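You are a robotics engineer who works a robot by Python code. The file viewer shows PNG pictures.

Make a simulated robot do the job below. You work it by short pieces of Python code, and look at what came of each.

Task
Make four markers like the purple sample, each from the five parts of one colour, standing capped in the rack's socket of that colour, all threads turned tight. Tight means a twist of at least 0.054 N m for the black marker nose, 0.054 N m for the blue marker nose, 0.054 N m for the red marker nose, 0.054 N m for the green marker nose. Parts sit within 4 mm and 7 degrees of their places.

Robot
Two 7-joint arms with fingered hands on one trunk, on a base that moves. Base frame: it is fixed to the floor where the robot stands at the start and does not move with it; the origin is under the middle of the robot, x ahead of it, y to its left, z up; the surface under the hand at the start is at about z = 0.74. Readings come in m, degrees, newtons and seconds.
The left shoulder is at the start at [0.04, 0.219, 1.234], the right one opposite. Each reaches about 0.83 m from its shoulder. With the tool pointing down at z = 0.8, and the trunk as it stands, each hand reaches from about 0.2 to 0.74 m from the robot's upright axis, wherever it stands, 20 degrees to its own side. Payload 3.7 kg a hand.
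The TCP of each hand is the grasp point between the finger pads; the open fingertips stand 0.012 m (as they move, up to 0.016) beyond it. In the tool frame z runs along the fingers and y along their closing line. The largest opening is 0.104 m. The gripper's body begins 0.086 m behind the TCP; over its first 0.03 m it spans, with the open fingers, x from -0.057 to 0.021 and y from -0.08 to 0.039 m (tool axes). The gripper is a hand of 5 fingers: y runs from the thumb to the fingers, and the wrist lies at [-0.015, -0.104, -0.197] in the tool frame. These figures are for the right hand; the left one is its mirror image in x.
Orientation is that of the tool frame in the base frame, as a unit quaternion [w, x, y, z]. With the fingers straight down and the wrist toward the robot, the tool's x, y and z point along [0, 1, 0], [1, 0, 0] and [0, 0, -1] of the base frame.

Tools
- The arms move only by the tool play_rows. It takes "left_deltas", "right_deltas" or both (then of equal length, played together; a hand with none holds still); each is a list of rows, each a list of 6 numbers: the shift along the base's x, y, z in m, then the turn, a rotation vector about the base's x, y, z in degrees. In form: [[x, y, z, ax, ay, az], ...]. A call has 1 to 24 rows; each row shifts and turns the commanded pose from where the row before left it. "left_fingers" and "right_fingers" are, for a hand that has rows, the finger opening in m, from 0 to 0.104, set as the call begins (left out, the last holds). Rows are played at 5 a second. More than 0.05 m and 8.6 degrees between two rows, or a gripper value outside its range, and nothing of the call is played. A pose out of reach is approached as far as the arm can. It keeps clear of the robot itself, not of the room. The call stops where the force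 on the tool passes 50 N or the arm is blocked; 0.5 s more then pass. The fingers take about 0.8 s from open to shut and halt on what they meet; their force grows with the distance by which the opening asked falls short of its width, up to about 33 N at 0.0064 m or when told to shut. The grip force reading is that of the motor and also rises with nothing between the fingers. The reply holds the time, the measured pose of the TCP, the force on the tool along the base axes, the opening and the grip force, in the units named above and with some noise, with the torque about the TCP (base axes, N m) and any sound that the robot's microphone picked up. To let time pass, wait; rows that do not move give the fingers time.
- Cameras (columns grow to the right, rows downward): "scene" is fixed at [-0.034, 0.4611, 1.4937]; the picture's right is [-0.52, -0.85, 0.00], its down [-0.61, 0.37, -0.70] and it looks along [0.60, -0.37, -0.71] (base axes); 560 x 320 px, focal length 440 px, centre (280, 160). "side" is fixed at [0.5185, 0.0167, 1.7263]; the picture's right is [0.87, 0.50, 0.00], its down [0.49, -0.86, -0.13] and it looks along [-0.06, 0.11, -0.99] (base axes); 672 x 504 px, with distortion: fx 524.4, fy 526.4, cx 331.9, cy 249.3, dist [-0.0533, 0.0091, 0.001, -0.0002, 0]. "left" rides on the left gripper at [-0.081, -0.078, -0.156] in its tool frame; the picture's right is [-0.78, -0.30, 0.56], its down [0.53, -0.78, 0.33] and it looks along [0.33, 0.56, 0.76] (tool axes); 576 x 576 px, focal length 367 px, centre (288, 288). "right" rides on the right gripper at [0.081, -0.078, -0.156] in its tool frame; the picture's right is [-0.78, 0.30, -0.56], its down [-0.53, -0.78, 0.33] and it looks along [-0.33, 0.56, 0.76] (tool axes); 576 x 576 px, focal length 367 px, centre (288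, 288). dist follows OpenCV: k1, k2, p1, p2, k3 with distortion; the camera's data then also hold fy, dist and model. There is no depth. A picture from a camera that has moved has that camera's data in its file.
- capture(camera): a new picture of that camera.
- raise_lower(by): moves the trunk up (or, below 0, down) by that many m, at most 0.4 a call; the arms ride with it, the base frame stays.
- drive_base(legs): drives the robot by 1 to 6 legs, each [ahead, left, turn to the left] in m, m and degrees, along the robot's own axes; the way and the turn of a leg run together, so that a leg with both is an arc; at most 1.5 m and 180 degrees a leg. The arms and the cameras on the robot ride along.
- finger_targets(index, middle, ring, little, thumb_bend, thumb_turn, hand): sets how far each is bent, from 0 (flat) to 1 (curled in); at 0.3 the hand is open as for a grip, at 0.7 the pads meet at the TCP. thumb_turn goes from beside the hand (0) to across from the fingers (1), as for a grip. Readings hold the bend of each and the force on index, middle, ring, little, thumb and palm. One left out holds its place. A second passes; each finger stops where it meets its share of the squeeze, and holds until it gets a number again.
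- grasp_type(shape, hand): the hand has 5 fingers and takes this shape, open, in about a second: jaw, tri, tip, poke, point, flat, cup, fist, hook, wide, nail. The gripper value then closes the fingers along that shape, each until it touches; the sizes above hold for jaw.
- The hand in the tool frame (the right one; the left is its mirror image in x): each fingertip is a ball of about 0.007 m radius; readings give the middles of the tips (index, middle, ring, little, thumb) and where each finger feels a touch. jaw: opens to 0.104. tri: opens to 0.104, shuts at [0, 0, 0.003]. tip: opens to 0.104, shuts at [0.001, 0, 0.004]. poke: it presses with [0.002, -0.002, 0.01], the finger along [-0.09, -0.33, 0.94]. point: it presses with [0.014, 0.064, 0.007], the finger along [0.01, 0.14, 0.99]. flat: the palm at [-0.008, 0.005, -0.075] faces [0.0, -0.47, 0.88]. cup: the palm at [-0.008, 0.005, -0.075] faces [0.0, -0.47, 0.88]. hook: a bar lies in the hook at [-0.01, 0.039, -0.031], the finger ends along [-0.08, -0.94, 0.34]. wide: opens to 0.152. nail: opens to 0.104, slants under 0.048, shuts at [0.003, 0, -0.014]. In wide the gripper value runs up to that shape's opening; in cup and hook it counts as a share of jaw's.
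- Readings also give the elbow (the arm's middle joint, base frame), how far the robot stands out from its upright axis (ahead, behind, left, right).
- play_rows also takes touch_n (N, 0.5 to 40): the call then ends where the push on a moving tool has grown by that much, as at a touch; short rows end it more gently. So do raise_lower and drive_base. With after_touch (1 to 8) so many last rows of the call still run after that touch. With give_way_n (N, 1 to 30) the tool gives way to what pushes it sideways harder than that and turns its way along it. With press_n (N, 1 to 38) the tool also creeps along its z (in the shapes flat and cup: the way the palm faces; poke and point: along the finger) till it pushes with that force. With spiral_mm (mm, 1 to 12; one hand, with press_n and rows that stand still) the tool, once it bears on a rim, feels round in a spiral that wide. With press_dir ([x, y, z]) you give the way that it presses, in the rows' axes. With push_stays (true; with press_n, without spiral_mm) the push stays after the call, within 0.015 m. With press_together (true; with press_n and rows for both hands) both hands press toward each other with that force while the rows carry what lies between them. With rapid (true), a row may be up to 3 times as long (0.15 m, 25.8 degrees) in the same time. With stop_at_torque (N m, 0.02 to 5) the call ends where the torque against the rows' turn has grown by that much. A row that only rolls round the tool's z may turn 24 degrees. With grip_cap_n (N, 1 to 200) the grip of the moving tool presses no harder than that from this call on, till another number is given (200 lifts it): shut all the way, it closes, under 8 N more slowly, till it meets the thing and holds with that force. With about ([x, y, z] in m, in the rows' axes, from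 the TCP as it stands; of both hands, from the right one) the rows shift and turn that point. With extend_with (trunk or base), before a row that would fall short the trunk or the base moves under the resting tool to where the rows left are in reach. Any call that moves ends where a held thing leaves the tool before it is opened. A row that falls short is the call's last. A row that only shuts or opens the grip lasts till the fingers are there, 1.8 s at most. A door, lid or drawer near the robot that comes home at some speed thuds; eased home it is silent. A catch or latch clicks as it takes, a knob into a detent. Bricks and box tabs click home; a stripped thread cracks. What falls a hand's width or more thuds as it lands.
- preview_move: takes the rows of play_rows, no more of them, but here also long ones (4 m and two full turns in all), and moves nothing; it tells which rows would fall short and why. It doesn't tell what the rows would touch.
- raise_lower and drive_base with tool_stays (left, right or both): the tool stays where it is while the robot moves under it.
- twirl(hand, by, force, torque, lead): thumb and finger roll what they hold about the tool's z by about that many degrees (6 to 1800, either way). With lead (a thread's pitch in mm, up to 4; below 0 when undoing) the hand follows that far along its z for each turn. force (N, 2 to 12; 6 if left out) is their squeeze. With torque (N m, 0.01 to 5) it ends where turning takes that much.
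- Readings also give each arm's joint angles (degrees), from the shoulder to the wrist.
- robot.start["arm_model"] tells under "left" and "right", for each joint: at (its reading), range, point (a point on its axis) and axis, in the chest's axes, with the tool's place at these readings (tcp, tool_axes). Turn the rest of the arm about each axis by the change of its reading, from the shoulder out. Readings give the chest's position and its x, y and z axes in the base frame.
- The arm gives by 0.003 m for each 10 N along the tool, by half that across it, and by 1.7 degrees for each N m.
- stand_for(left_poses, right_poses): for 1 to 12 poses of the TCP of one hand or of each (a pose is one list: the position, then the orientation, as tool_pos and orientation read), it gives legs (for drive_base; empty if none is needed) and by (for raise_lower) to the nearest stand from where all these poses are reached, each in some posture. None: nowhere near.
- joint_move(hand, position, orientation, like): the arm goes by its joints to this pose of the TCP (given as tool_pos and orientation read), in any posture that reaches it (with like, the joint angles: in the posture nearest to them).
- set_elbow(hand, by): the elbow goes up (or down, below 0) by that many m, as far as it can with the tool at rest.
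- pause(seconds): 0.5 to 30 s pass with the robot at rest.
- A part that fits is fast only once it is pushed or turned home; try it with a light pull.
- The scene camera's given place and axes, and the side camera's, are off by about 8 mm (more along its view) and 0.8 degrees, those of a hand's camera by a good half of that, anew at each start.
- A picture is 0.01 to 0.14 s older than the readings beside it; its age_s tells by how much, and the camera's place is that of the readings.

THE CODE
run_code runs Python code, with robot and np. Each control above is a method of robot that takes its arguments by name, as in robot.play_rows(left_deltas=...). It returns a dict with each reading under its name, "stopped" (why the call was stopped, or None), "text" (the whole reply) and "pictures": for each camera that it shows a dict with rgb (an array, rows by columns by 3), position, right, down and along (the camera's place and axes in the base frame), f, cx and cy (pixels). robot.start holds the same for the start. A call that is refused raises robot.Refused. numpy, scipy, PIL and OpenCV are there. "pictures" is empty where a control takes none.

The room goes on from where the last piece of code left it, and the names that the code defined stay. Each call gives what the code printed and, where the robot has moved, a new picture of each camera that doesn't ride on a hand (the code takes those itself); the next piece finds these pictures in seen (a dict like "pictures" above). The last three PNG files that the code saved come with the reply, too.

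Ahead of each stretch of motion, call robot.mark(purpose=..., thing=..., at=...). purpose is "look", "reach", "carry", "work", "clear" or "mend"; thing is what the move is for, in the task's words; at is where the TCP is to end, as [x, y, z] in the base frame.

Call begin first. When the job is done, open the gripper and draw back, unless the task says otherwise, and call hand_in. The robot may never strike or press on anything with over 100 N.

Request:
begin()

```text
The code runs in /workdir/runs/start0.
clock: 0.0
left_tool_pos: [0.4338, 0.398, 0.9841]
left_orientation: [0.0, 0.706, 0.708, -0.001]
left_contact_force: [0.9, 0.5, -0.2]
left_wrist_torque: [-0.01, 0.0, -0.02]
left_gripper_width: 0.1036
left_gripper_force: 0.0
left_shape: jaw
left_bend: [0.3, 0.3, 0.3, 0.3, 0.3, 0.97]
left_finger forces: [0.0, 0.1, 0.0, 0.0, 0.0, 0.0]
left_fingertips: [[-0.0061, 0.0581, 0.0039], [0.0109, 0.0591, 0.005], [0.0279, 0.0602, 0.0001], [0.0435, 0.0569, -0.0191], [0.0, -0.059, 0.0029]]
left_joint angles: [7.0, 46.5, 14.1, 117.9, 47.0, -89.2, 11.0]
left_elbow: [0.0859, 0.451, 1.0213]
right_tool_pos: [0.483, -0.0724, 1.0425]
right_orientation: [0.0, 0.708, 0.707, -0.001]
right_contact_force: [-0.5, 0.4, 0.3]
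right_wrist_torque: [0.02, 0.02, 0.0]
right_gripper_width: 0.1034
right_gripper_force: 0.0
right_shape: jaw
right_bend: [0.3, 0.3, 0.3, 0.3, 0.3, 0.97]
right_finger forces: [0.0, 0.0, 0.1, 0.0, 0.0, 0.0]
right_fingertips: [[0.006, 0.0576, 0.0025], [-0.0107, 0.0587, 0.0048], [-0.028, 0.0593, -0.0002], [-0.0433, 0.0563, -0.0193], [0.0, -0.0589, 0.0022]]
right_joint angles: [48.3, 13.2, -38.7, 115.4, 19.1, -114.8, 45.6]
right_elbow: [0.2847, -0.281, 1.0369]
trunk travel left (down, up): [-0.471, 0.0]
robot x, y, heading: [0.0015, 0.0015, 0.1]
stands out: [0.559, 0.288, 0.526, 0.347]
chest position: [0.0034, 0.0011, 1.2333]
chest axes: [[1.0, 0.0, -0.002], [0.0, 1.0, -0.0014], [0.002, 0.0014, 1.0]]
at 0 s; pictures: scene, side
```

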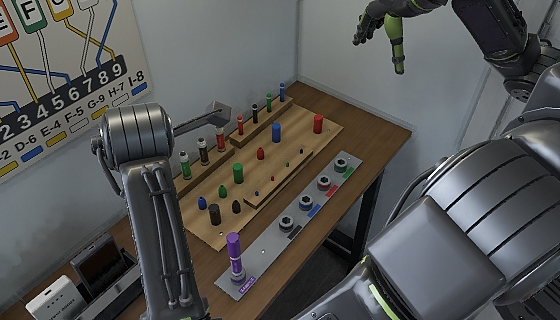

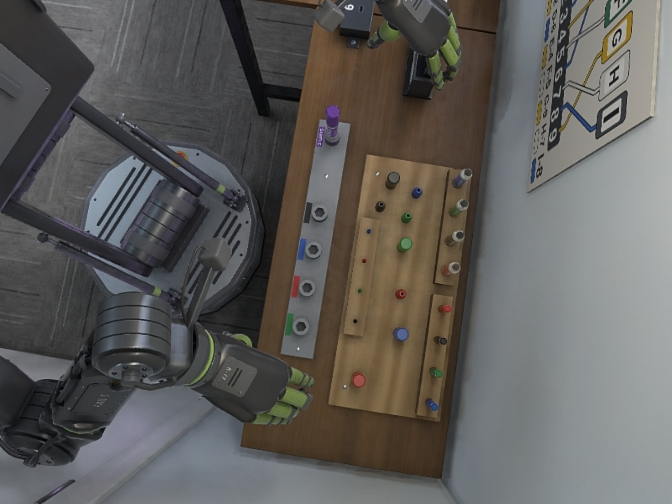

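```python
from PIL import Image
import cv2, json
print(robot.start.keys())
P=robot.start['pictures']
for k,v in P.items():
    print(k,{a:b for a,b in v.items() if a!='rgb'})
def up(img,box,s,name):
    x0,y0,x1,y1=box
    c=cv2.resize(img[y0:y1,x0:x1],None,fx=s,fy=s,interpolation=cv2.INTER_CUBIC)
    Image.fromarray(c).save(name)
up(P['side']['rgb'],(270,90,490,430),4,'a.png')
up(P['scene']['rgb'],(160,70,380,310),5,'b.png')
L=robot.capture(camera='left');R=robot.capture(camera='right')
print(L.keys(), L['text'])
Image.fromarray(np.hstack([L['pictures']['left']['rgb'],R['pictures']['right']['rgb']])).save('c.png')
print(json.dumps(robot.start['arm_model']))
```

```text
dict_keys(['stopped', 'text', 'clock', 'left_tool_pos', 'left_orientation', 'left_contact_force', 'left_wrist_torque', 'left_gripper_width', 'left_gripper_force', 'left_shape', 'left_bend', 'left_finger forces', 'left_fingertips', 'left_joint angles', 'left_elbow', 'right_tool_pos', 'right_orientation', 'right_contact_force', 'right_wrist_torque', 'right_gripper_width', 'right_gripper_force', 'right_shape', 'right_bend', 'right_finger forces', 'right_fingertips', 'right_joint angles', 'right_elbow', 'trunk travel left (down, up)', 'robot x, y, heading', 'stands out', 'chest position', 'chest axes', 'pictures', 'arm_model'])
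scene {'position': array([-0.034 ,  0.4611,  1.4937]), 'right': array([-0.5229, -0.8524,  0.    ]), 'down': array([-0.6092,  0.3737, -0.6994]), 'along': array([ 0.5962, -0.3657, -0.7147]), 'f': 439.6, 'cx': 280.0, 'cy': 160.0, 'age_s': 0.035}
right {'position': array([0.406 , 0.009 , 1.1977]), 'right': array([ 0.2982, -0.7753,  0.5568]), 'down': array([-0.7769, -0.536 , -0.3302]), 'along': array([ 0.5545, -0.3342, -0.7622]), 'f': 366.6, 'cx': 288.0, 'cy': 288.0, 'age_s': 0.029}
left {'position': array([0.3564, 0.3142, 1.1388]), 'right': array([-0.2965, -0.7769, -0.5554]), 'down': array([-0.777 ,  0.5344, -0.3326]), 'along': array([ 0.5552,  0.333 , -0.7621]), 'f': 366.6, 'cx': 288.0, 'cy': 288.0, 'age_s': 0.046}
side {'position': array([0.5185, 0.0167, 1.7263]), 'right': array([0.8672, 0.498 , 0.    ]), 'down': array([ 0.4941, -0.8603, -0.1258]), 'along': array([-0.0626,  0.1091, -0.9921]), 'f': 524.4, 'cx': 331.9, 'cy': 249.3, 'fy': 526.4, 'dist': array([-0.0533,  0.0091,  0.001 , -0.0002,  0.    ]), 'model': 'radial', 'age_s': 0.039}
dict_keys(['stopped', 'text', 'taken', 'pictures']) taken
{"left": {"at": [7.04, 46.51, 14.13, 117.94, 46.98, -89.2, 11.03], "range": [[-66.0, 170.0], [-23.0, 147.0], [-147.0, 147.0], [2.0, 144.0], [-164.0, 164.0], [-115.0, 115.0], [-172.0, 172.0]], "point": [[0.0375, 0.1489, 0.0009], [0.0375, 0.2174, 0.001], [0.0457, 0.2865, -0.0639], [0.0835, 0.4512, -0.2094], [0.1679, 0.4476, -0.1641], [0.3253, 0.4093, -0.0483], [0.3585, 0.4094, -0.0921]], "axis": [[0.0, -1.0, -0.0014], [0.9922, -0.0002, 0.1246], [-0.0857, -0.7265, 0.6818], [0.3299, -0.6664, -0.6686], [-0.7904, 0.1923, -0.5816], [-0.1524, -0.9813, -0.1174], [-0.6043, -0.0015, 0.7968]], "slides": [false, false, false, false, false, false, false], "tcp": [0.4303, 0.3947, -0.2453], "tool_axes":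 [[-0.0001, 1.0, 0.0019], [1.0, 0.0001, 0.0031], [0.0031, 0.0019, -1.0]]}, "right": {"at": [48.33, 13.19, -38.68, 115.35, 19.11, -114.84, 45.56], "range": [[-66.0, 170.0], [-23.0, 147.0], [-147.0, 147.0], [2.0, 144.0], [-164.0, 164.0], [-115.0, 115.0], [-172.0, 172.0]], "point": [[0.0375, -0.1524, 0.0004], [0.0375, -0.2209, 0.0004], [0.1068, -0.2425, -0.0611], [0.2811, -0.2808, -0.1948], [0.3233, -0.2191, -0.1349], [0.3735, -0.0904, 0.0085], [0.4068, -0.0903, -0.0353]], "axis": [[0.0, -1.0, -0.0014], [-0.6634, 0.0011, -0.7483], [0.7285, -0.2272, -0.6462], [0.2814, -0.7609, 0.5847], [0.2524, 0.6466, 0.7199], [0.5689, -0.701, 0.4301], [0.6042, 0.0015, -0.7968]], "slides": [false, false, false, false, false, false, false], "tcp": [0.4786, -0.075, -0.1884], "tool_axes": [[0.0, 1.0, 0.0019], [1.0, 0.0, 0.003], [0.003, 0.0019, -1.0]]}}
at 0 s; pictures: a.png, b.png, c.png
```

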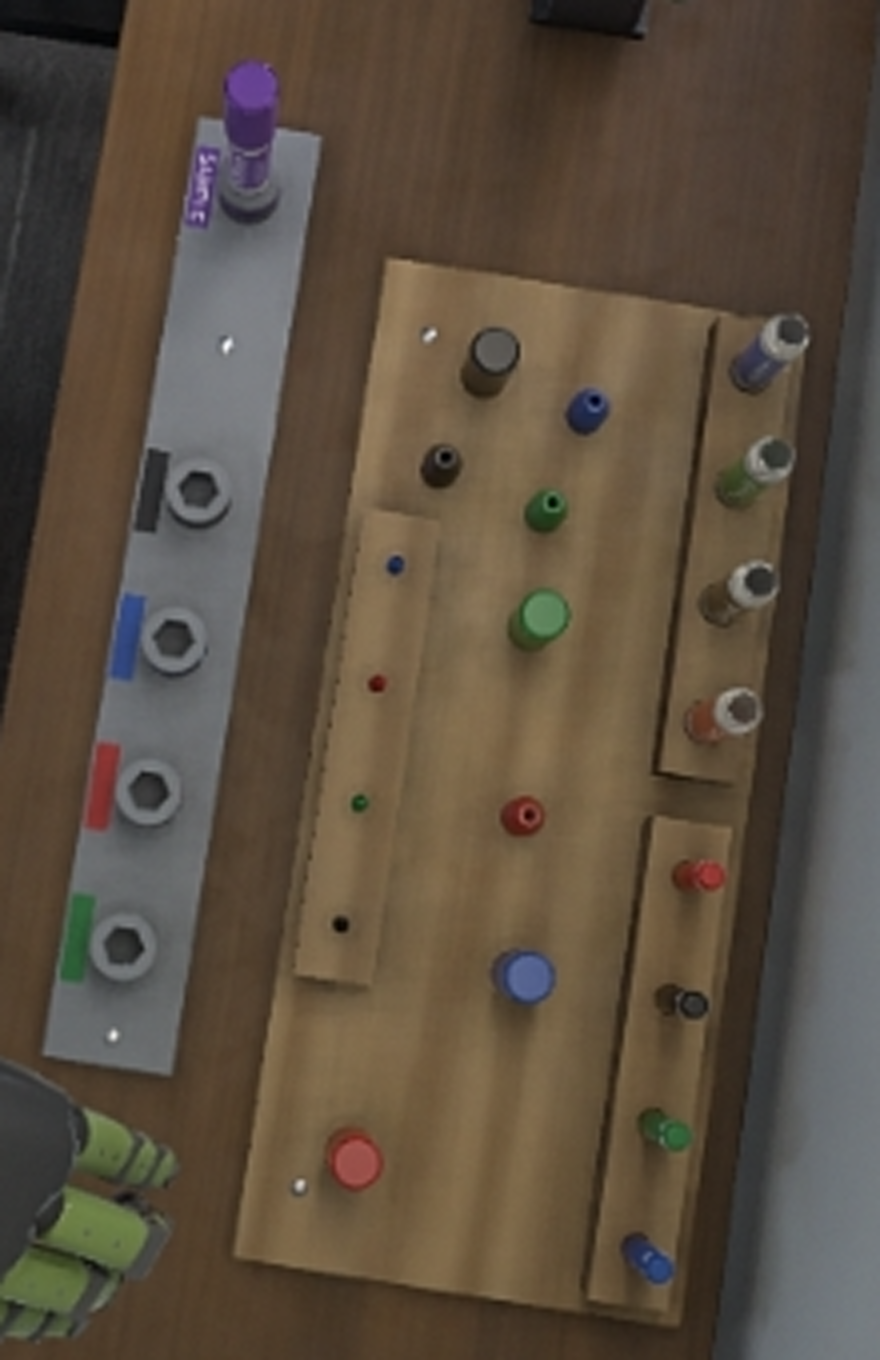

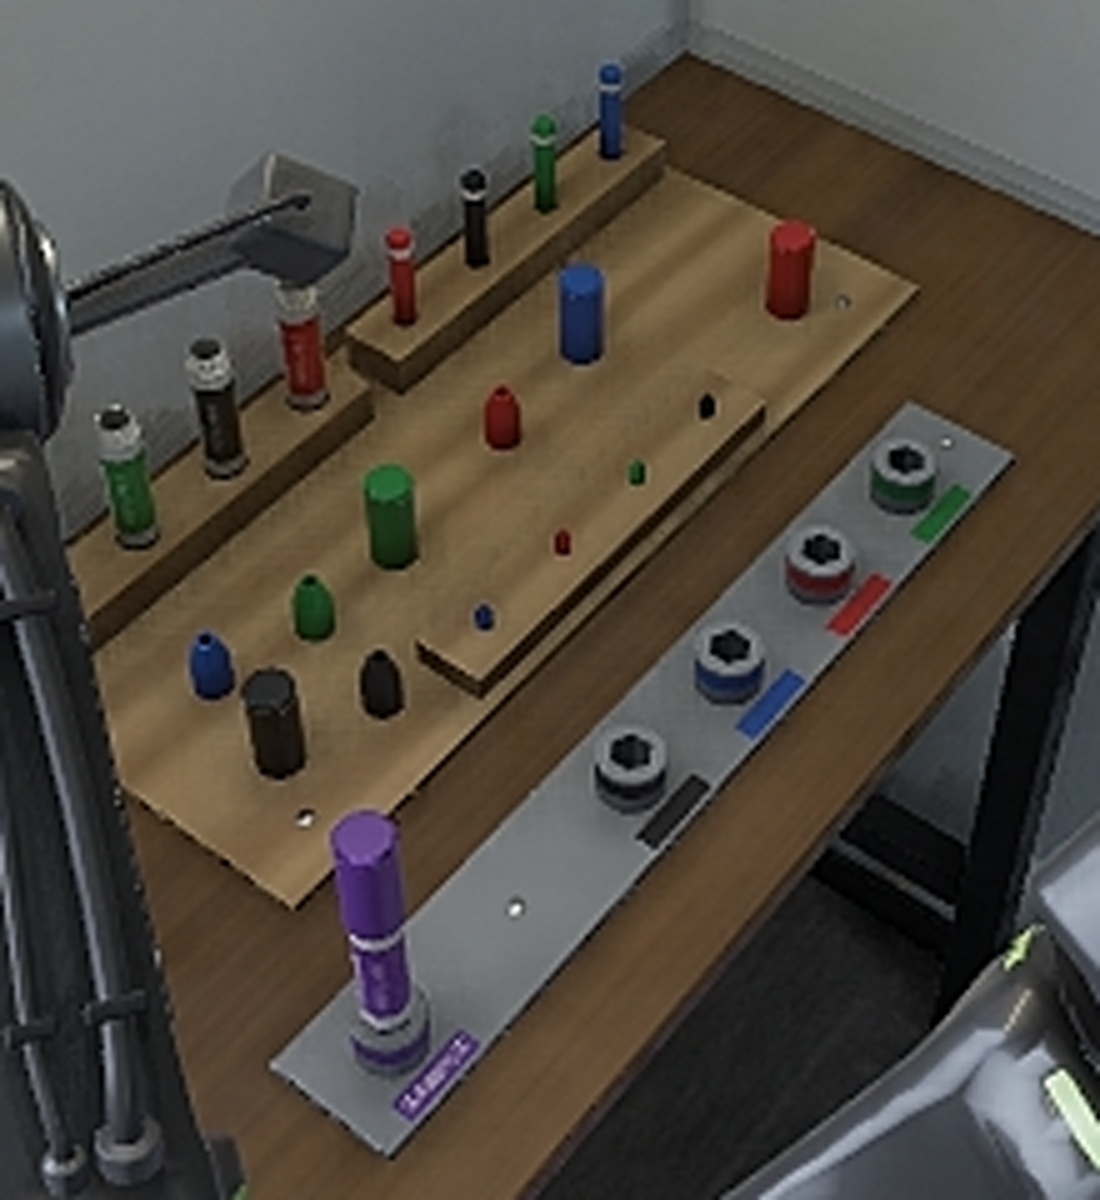

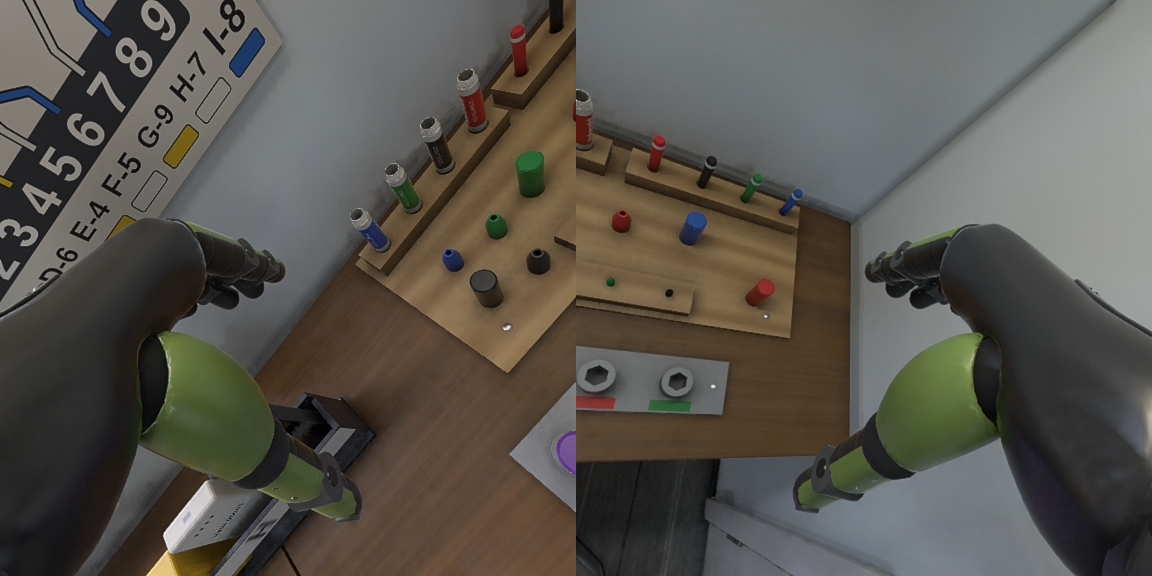

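```python
def avg(cam,n=6):
    ps=[robot.capture(camera=cam)['pictures'][cam] for _ in range(n)]
    p=dict(ps[-1]); p['rgb']=np.mean([q['rgb'].astype(float) for q in ps],0).round().astype(np.uint8)
    return p
S0={c:avg(c) for c in ['left','right','scene','side']}
up(S0['left']['rgb'],(340,0,576,340),4,'a.png')
up(S0['right']['rgb'],(0,80,250,420),4,'b.png')
up(S0['scene']['rgb'],(205,220,275,305),12,'c.png')
```

```text
at 0 s; pictures: a.png, b.png, c.png
```

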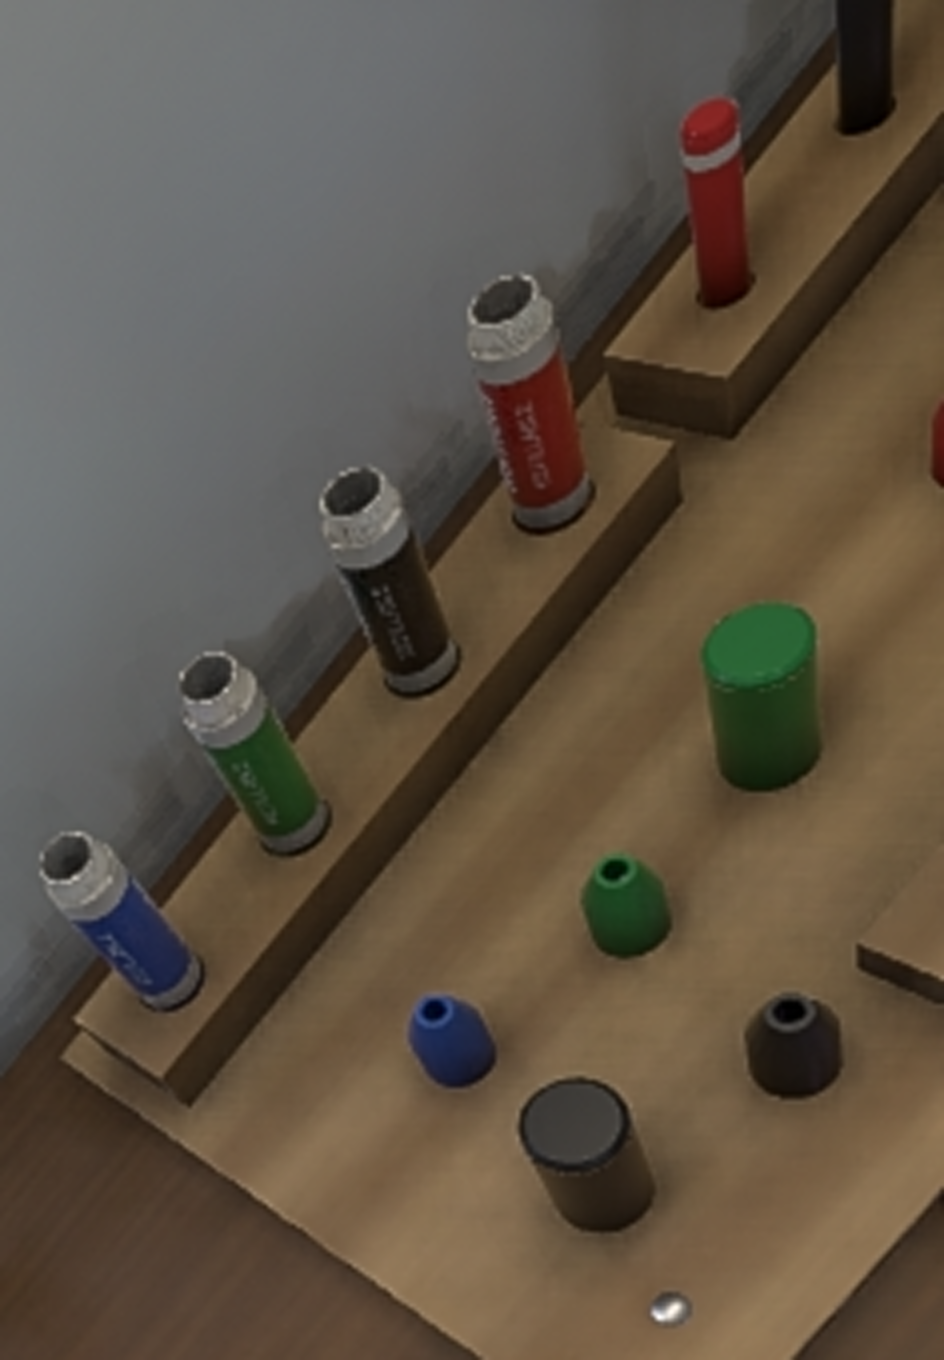

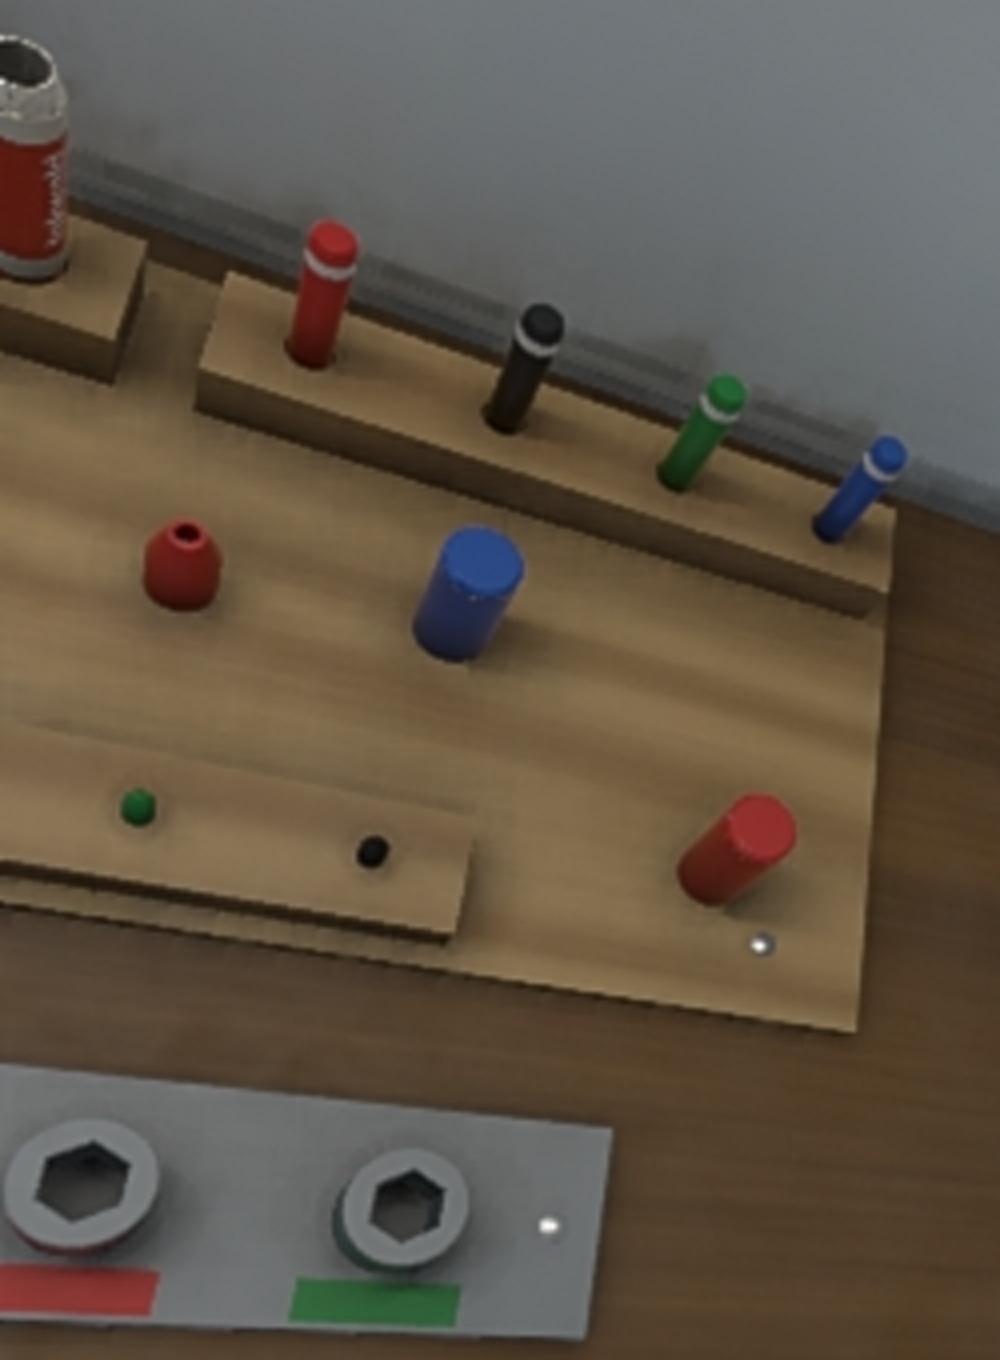

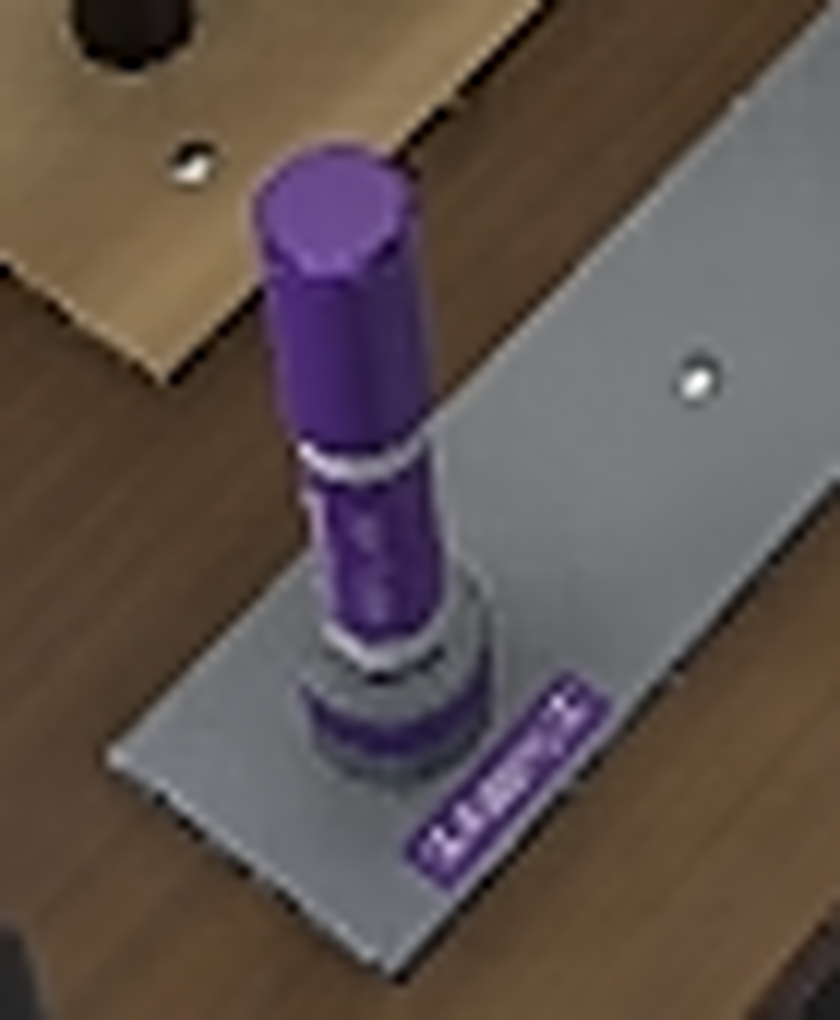

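```python
from scipy.optimize import least_squares
from scipy.spatial.transform import Rotation as Rot
np.set_printoptions(precision=4,suppress=True,linewidth=160)
def Z(d,x0,y0,s): return {k:(x0+u/s,y0+v/s) for k,(u,v) in d.items()}
obs={}
obs['side']=Z(dict(cap_k=(495,351),cap_g=(543,614),cap_b=(528,976),cap_r=(356,1162),nose_b=(595,401),nose_k=(444,457),nose_g=(552,502),nose_r=(528,815),
 bar_b=(791,330),bar_g=(776,453),bar_k=(760,579),bar_r=(742,708),core_r=(711,876),core_k=(693,1004),core_g=(677,1137),core_b=(657,1269),
 nib_b=(396,564),nib_r=(378,684),nib_g=(360,803),nib_k=(341,925),sock_k=(198,490),sock_b=(174,639),sock_r=(148,791),sock_g=(123,947),sample=(250,88),
 sb1=(429,335),sb2=(299,1186),sr1=(226,345),sr2=(113,1035),bc1=(387,259),bc2=(235,1254),rc1=(199,117),rc2=(321,135),rc3=(45,1053),rc4=(172,1075)),270,90,4)
obs['scene']=Z(dict(cap_k=(270,690),cap_g=(388,484),cap_b=(581,280),cap_r=(793,236),nose_b=(206,639),nose_k=(380,657),nose_g=(310,581),nose_r=(502,392),
 bar_g=(113,416),bar_k=(204,349),core_r=(399,238),core_k=(473,180),core_g=(543,124),core_b=(610,73),nib_b=(484,616),nib_r=(562,542),nib_g=(637,472),nib_k=(707,405),
 sock_k=(630,750),sock_b=(731,645),sock_r=(822,549),sock_g=(906,459),sample=(365,838),sb1=(305,818),sb2=(843,301),sr1=(515,908),sr2=(947,442),bc1=(293,907),bc2=(918,288),
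 rc2=(272,1066),rc1=(388,1156),rc3=(1015,457),rc4=(910,402)),160,70,5)
obs['left']=Z(dict(cap_k=(575,1122),cap_g=(759,644),nose_b=(435,1009),nose_k=(791,1010),nose_g=(616,870),bar_b=(68,856),bar_g=(207,676),bar_k=(352,491),bar_r=(503,299),core_r=(710,120),sb1=(670,1308)),340,0,4)
obs['left'].update(bc1=(507.5,371.5),rc2=(510,454))
obs['right']=Z(dict(cap_b=(482,561),cap_r=(761,827),nose_r=(186,532),core_r=(332,241),core_k=(542,323),core_g=(726,393),core_b=(887,454),bar_r=(17,62),sock_r=(82,1181),sock_g=(407,1206),
 sb2=(762,944),sr2=(548,1226),bc2=(856,1031),rc4=(612,1129),rc3=(585,1338),nib_g=(138,806),nib_k=(372,851)),0,80,4)
def camR(p): 
    M=np.array([p['right'],p['down'],p['along']]).T
    U,_,Vt=np.linalg.svd(M); return U@Vt
def proj(p,X,e=np.zeros(6)):
    R=camR(p); C=np.array(p['position'])+R@e[:3]; R=R@Rot.from_rotvec(e[3:]).as_matrix()
    x=(np.atleast_2d(X)-C)@R; a=x[:,0]/x[:,2]; b=x[:,1]/x[:,2]
    if 'dist' in p:
        k1,k2,p1,p2,k3=p['dist']; r2=a*a+b*b; g=1+k1*r2+k2*r2*r2
        a,b=a*g+2*p1*a*b+p2*(r2+2*a*a), b*g+p1*(r2+2*b*b)+2*p2*a*b
    return np.stack([p['cx']+p['f']*a,p['cy']+p.get('fy',p['f'])*b],1)
names=sorted(obs['side'].keys()); cams=['side','scene','left','right']
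sig={'side':[.005,.005,.008]+[np.radians(.5)]*3,'scene':[.005,.005,.008]+[np.radians(.5)]*3,'left':[.003,.003,.004]+[np.radians(.3)]*3,'right':[.003,.003,.004]+[np.radians(.3)]*3}
def res(x):
    E=x[:24].reshape(4,6); X=x[24:].reshape(-1,3); r=[]
    for i,c in enumerate(cams):
        ks=list(obs[c]); r.append(((proj(S0[c],X[[names.index(k) for k in ks]],E[i])-np.array([obs[c][k] for k in ks]))/0.3).ravel()); r.append(E[i]/sig[c])
    return np.concatenate(r)
x0=np.concatenate([np.zeros(24),np.tile([.5,.1,.76],len(names))])
s=least_squares(res,x0,x_scale=0.01)
E0=dict(zip(cams,s.x[:24].reshape(4,6))); W=dict(zip(names,s.x[24:].reshape(-1,3)))
cov=np.linalg.inv(s.jac.T@s.jac); sd=np.sqrt(np.diag(cov))
print(s.cost,len(s.fun)-len(x0))
for c in cams: print(c,E0[c][:3],np.degrees(E0[c][3:]))
for i,k in enumerate(names): print(k,W[k],sd[24+3*i:27+3*i])
```

```text
24.522544011676324 91
side [ 0.0053 -0.0026  0.0114] [-0.1387 -0.1551 -0.4462]
scene [ 0.006  -0.0001 -0.005 ] [-0.2738 -0.1654 -0.5461]
left [-0.0024 -0.0009  0.0031] [ 0.0403 -0.1543  0.3504]
right [ 0.0016  0.0025 -0.0013] [-0.0359  0.3487  0.1517]
bar_b [0.599  0.346  0.8467] [0.0033 0.0028 0.0042]
bar_g [0.6186 0.2955 0.8475] [0.0034 0.0026 0.0042]
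bar_k [0.6385 0.245  0.8469] [0.0035 0.0025 0.0042]
bar_r [0.6586 0.1938 0.8466] [0.0036 0.0024 0.0043]
bc1 [0.4257 0.3149 0.751 ] [0.0027 0.0027 0.0051]
bc2 [ 0.5947 -0.1175  0.7506] [0.0036 0.0036 0.0053]
cap_b [0.6415 0.0546 0.7979] [0.0036 0.0027 0.0048]
cap_g [0.5697 0.1954 0.7977] [0.0032 0.0025 0.0046]
cap_k [0.4929 0.2879 0.7976] [0.0029 0.0026 0.0046]
cap_r [ 0.6162 -0.051   0.7976] [0.0035 0.0031 0.0048]
core_b [ 0.7432 -0.0231  0.8252] [0.0043 0.0031 0.0047]
core_g [0.7241 0.0276 0.8247] [0.0042 0.0028 0.0046]
core_k [0.7034 0.0785 0.8255] [0.004  0.0026 0.0046]
core_r [0.6836 0.1293 0.8265] [0.0038 0.0025 0.0045]
nib_b [0.5018 0.1862 0.7716] [0.0029 0.0025 0.0049]
nib_g [0.5418 0.0843 0.77  ] [0.0031 0.0026 0.0049]
nib_k [0.5613 0.0334 0.7703] [0.0032 0.0027 0.005 ]
nib_r [0.5222 0.1351 0.7701] [0.003  0.0025 0.0049]
nose_b [0.5432 0.2958 0.781 ] [0.0031 0.0027 0.0048]
nose_g [0.5489 0.2449 0.7817] [0.0031 0.0025 0.0047]
nose_k [0.4967 0.2382 0.7819] [0.0029 0.0025 0.0047]
nose_r [0.6089 0.117  0.7818] [0.0034 0.0025 0.0048]
rc1 [0.3129 0.3302 0.7519] [0.0027 0.0028 0.0051]
rc2 [0.367  0.3511 0.7516] [0.0027 0.0029 0.0051]
rc3 [ 0.4754 -0.085   0.7497] [0.003  0.0033 0.0052]
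rc4 [ 0.5299 -0.0635  0.7505] [0.0032 0.0032 0.0052]
sample [0.3534 0.3087 0.8855] [0.0024 0.0025 0.0039]
sb1 [0.4604 0.2925 0.7512] [0.0028 0.0027 0.0051]
sb2 [ 0.604  -0.0765  0.7524] [0.0036 0.0033 0.0053]
sock_b [0.4323 0.1055 0.7745] [0.0027 0.0025 0.0048]
sock_g [ 0.4825 -0.024   0.7737] [0.0029 0.0029 0.0049]
sock_k [0.4073 0.1701 0.7746] [0.0026 0.0024 0.0048]
sock_r [0.4573 0.0407 0.7739] [0.0028 0.0026 0.0048]
sr1 [0.3804 0.24   0.7508] [0.0027 0.0025 0.005 ]
sr2 [ 0.4975 -0.0611  0.7521] [0.003  0.0032 0.0052]
at 0 s; pictures: none, as the robot has not moved
```

```python
def ray(p,uv,e=np.zeros(6)):
    R=camR(p); C=np.array(p['position'])+R@e[:3]; R=R@Rot.from_rotvec(e[3:]).as_matrix()
    a=(uv[0]-p['cx'])/p['f']; b=(uv[1]-p['cy'])/p.get('fy',p['f'])
    if 'dist' in p:
        a,b=cv2.undistortPoints(np.array([[[a,b]]],float),np.eye(3),np.array(p['dist']))[0,0]
    d=R@np.array([a,b,1.]); return C,d/np.linalg.norm(d)
def onz(p,uv,z,e=np.zeros(6)):
    C,d=ray(p,uv,e); return C+d*(z-C[2])/d[2]
d=W['sock_k']-W['sock_g']; yawT=np.arctan2(-d[0],d[1]); print(np.degrees(yawT))
RT=Rot.from_euler('z',yawT).as_matrix()
for k in names: print(k,RT.T@W[k])
for uv in [(497,35),(443,478),(242,447),(318,30),(466,300)]:
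    print(uv,RT.T@onz(S0['side'],uv,0.744,E0['side']))
print('corner scene',RT.T@onz(S0['scene'],(160+688/5,70+52/5),0.744,E0['scene']))
print('corner right',RT.T@onz(S0['right'],(851-576,223),0.744,E0['right']))
# poster corner on wall
def tri(rs):
    A=sum(np.eye(3)-np.outer(d,d) for C,d in rs); b=sum((np.eye(3)-np.outer(d,d))@C for C,d in rs); X=np.linalg.solve(A,b)
    return X,[np.linalg.norm(np.cross(X-C,d)) for C,d in rs]
X,e=tri([ray(S0['side'],(528,192),E0['side']),ray(S0['left'],(282,40),E0['left']),ray(S0['scene'],(153,90),E0['scene'])]);print('poster',RT.T@X,e)
up(S0['side']['rgb'],(280,195,345,345),9,'a.png')
up(S0['right']['rgb'],(0,340,140,420),8,'b.png')
up(S0['scene']['rgb'],(235,135,325,215),12,'c.png')
```

```text
21.16963734179266
bar_b [0.6835 0.1064 0.8467]
bar_g [0.6835 0.0521 0.8475]
bar_k [ 0.6839 -0.0021  0.8469]
bar_r [ 0.6841 -0.0571  0.8466]
bc1 [0.5107 0.1399 0.751 ]
bc2 [ 0.5121 -0.3243  0.7506]
cap_b [ 0.6179 -0.1807  0.7979]
cap_g [ 0.6018 -0.0235  0.7977]
cap_k [0.5636 0.0905 0.7976]
cap_r [ 0.5562 -0.2701  0.7976]
core_b [ 0.6847 -0.2899  0.8252]
core_g [ 0.6852 -0.2358  0.8247]
core_k [ 0.6843 -0.1808  0.8255]
core_r [ 0.6841 -0.1263  0.8265]
nib_b [ 0.5352 -0.0075  0.7716]
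nib_g [ 0.5357 -0.117   0.77  ]
nib_k [ 0.5355 -0.1716  0.7703]
nib_r [ 0.5357 -0.0626  0.7701]
nose_b [0.6133 0.0797 0.781 ]
nose_g [0.6003 0.0302 0.7817]
nose_k [0.5492 0.0428 0.7819]
nose_r [ 0.61   -0.1108  0.7818]
rc1 [0.411  0.1949 0.7519]
rc2 [0.469  0.1948 0.7516]
rc3 [ 0.4126 -0.251   0.7497]
rc4 [ 0.4712 -0.2506  0.7505]
sample [0.441  0.1602 0.8855]
sb1 [0.535  0.1065 0.7512]
sb2 [ 0.5356 -0.2894  0.7524]
sock_b [ 0.4412 -0.0578  0.7745]
sock_g [ 0.4412 -0.1966  0.7737]
sock_k [0.4412 0.0115 0.7746]
sock_r [ 0.4411 -0.1272  0.7739]
sr1 [0.4413 0.0864 0.7508]
sr2 [ 0.4419 -0.2366  0.7521]
(497, 35) [0.7303 0.4288 0.744 ]
(443, 478) [ 0.735  -0.4217  0.744 ]
(242, 447) [ 0.3706 -0.4256  0.744 ]
(318, 30) [0.3763 0.3803 0.744 ]
(466, 300) [ 0.7333 -0.1013  0.744 ]
corner scene [ 0.7296 -0.4227  0.744 ]
corner right [ 0.7319 -0.4231  0.744 ]
poster [0.7416 0.0478 0.9838] [np.float64(0.002029226307396627), np.float64(0.0013524321137061816), np.float64(0.0023508461202740864)]
at 0 s; pictures: a.png, b.png, c.png
```

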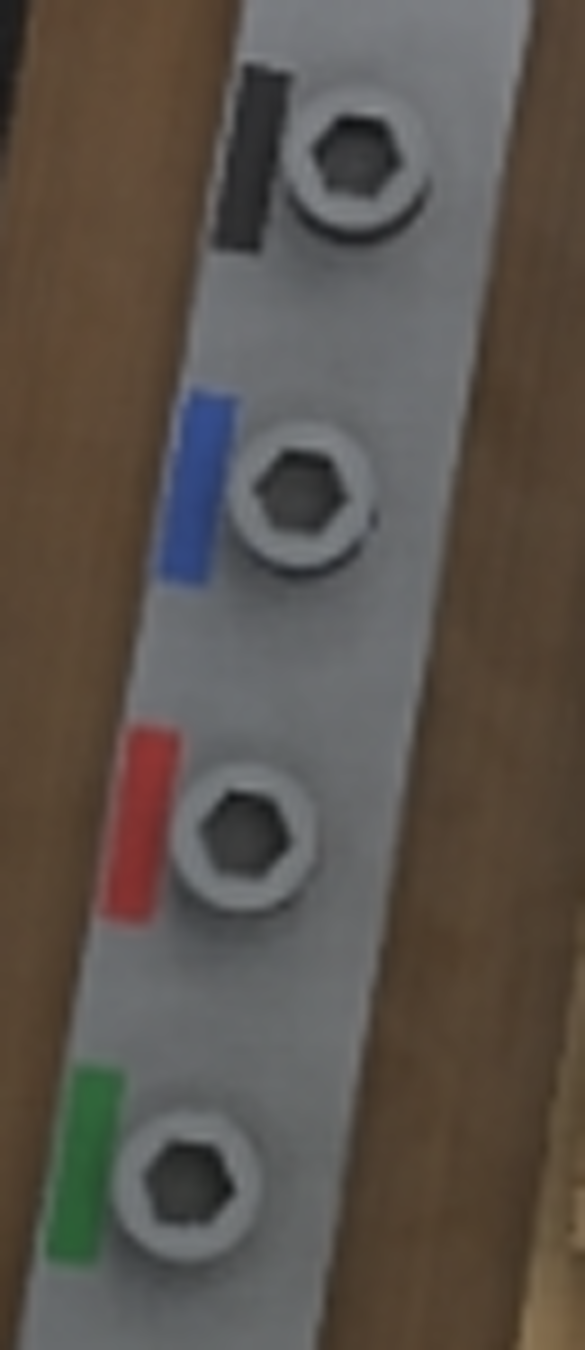

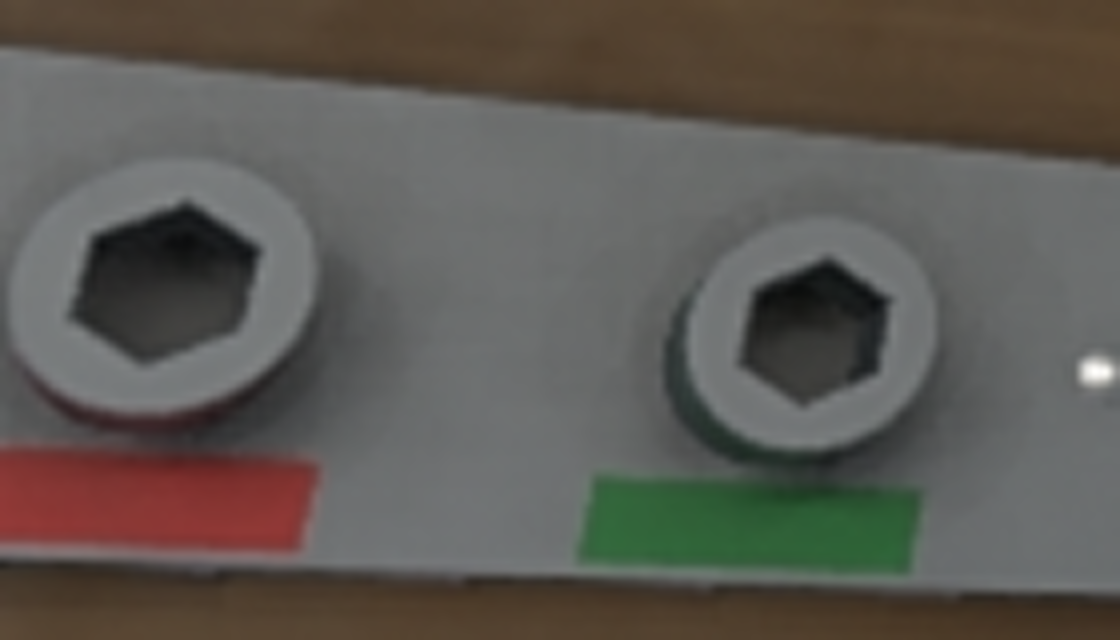

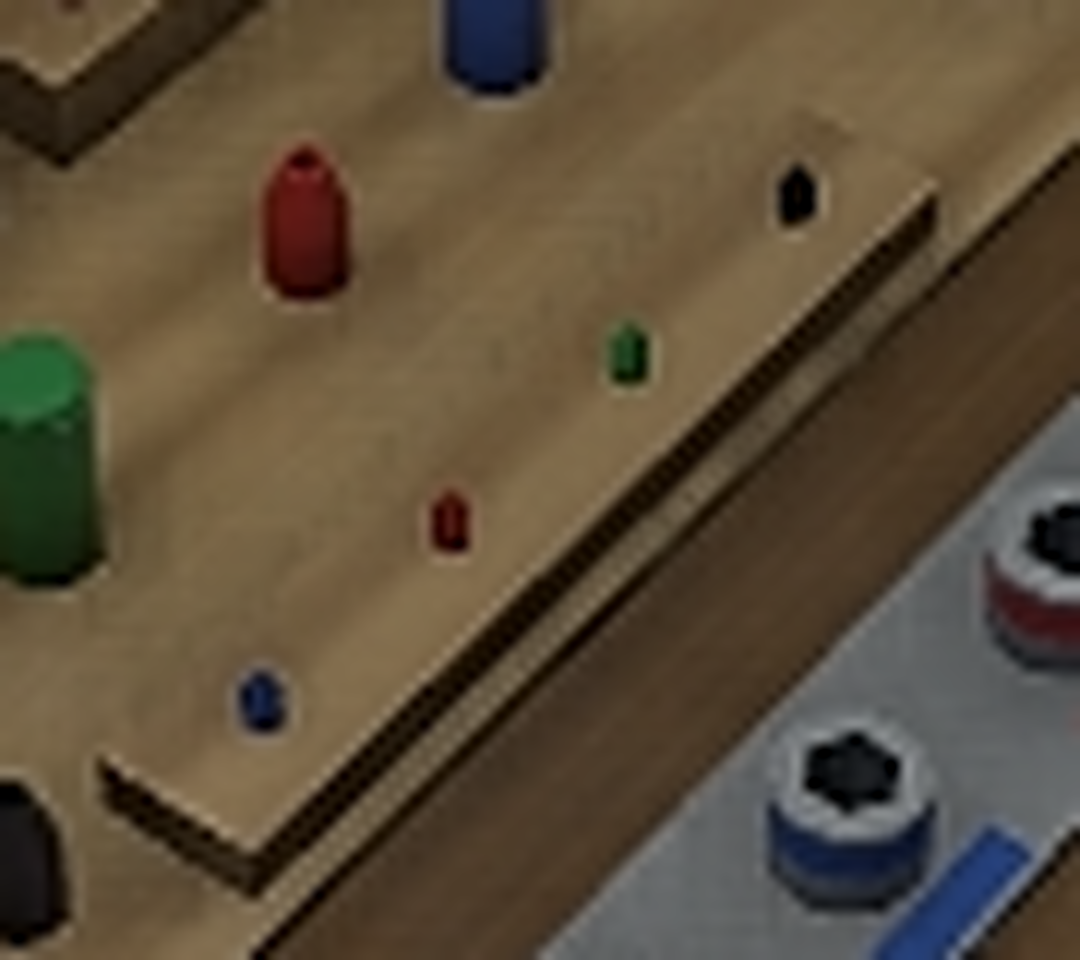

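```python
up(S0['side']['rgb'],(0,0,672,504),2,'a.png')
up(S0['scene']['rgb'],(0,0,560,320),2.5,'b.png')
for uv in [(2,352),(40,355),(80,359)]:
    print(uv,RT.T@onz(S0['side'],uv,0.0,E0['side']))
for uv in [(263,222),(170,145),(82,230),(170,315)]:
    print('base',uv,RT.T@onz(S0['side'],uv,0.2,E0['side']))
for uv in [(268,112),(300,95),(235,2)]:
    print('leg',uv,RT.T@onz(S0['side'],uv,0.03,E0['side']))
def Rdown(h):
    h=np.radians(h); y=np.array([np.cos(h),np.sin(h),0]); z=np.array([0,0,-1.]); return np.stack([np.cross(y,z),y,z],1)
def quat(R):
    q=Rot.from_matrix(R).as_quat(); return [q[3],q[0],q[1],q[2]]
poses=[list(W[k][:2])+[z]+quat(Rdown(25)) for k,z in [('bar_b',0.82),('bar_b',0.92),('core_b',0.8),('core_b',0.9),('sock_g',0.82),('sock_g',0.96),('sock_k',0.96),('nose_b',0.755),('cap_r',0.77)]]
print(robot.stand_for(right_poses=[[float(x) for x in p] for p in poses])['text'])
```

```text
(2, 352) [-0.5606 -0.4636  0.    ]
(40, 355) [-0.4311 -0.4512  0.    ]
(80, 359) [-0.296  -0.4411  0.    ]
base (263, 222) [0.2492 0.066  0.2   ]
base (170, 145) [-0.0696  0.2526  0.2   ]
base (82, 230) [-0.2785 -0.0419  0.2   ]
base (170, 315) [ 0.0309 -0.2431  0.2   ]
leg (268, 112) [0.1719 0.4634 0.03  ]
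leg (300, 95) [0.2682 0.5395 0.03  ]
leg (235, 2) [-0.0143  0.8425  0.03  ]
legs: [[0.15, 0.225, 0.0]]
by: -0.3
at 0 s; pictures: scene, side, a.png, b.png
```

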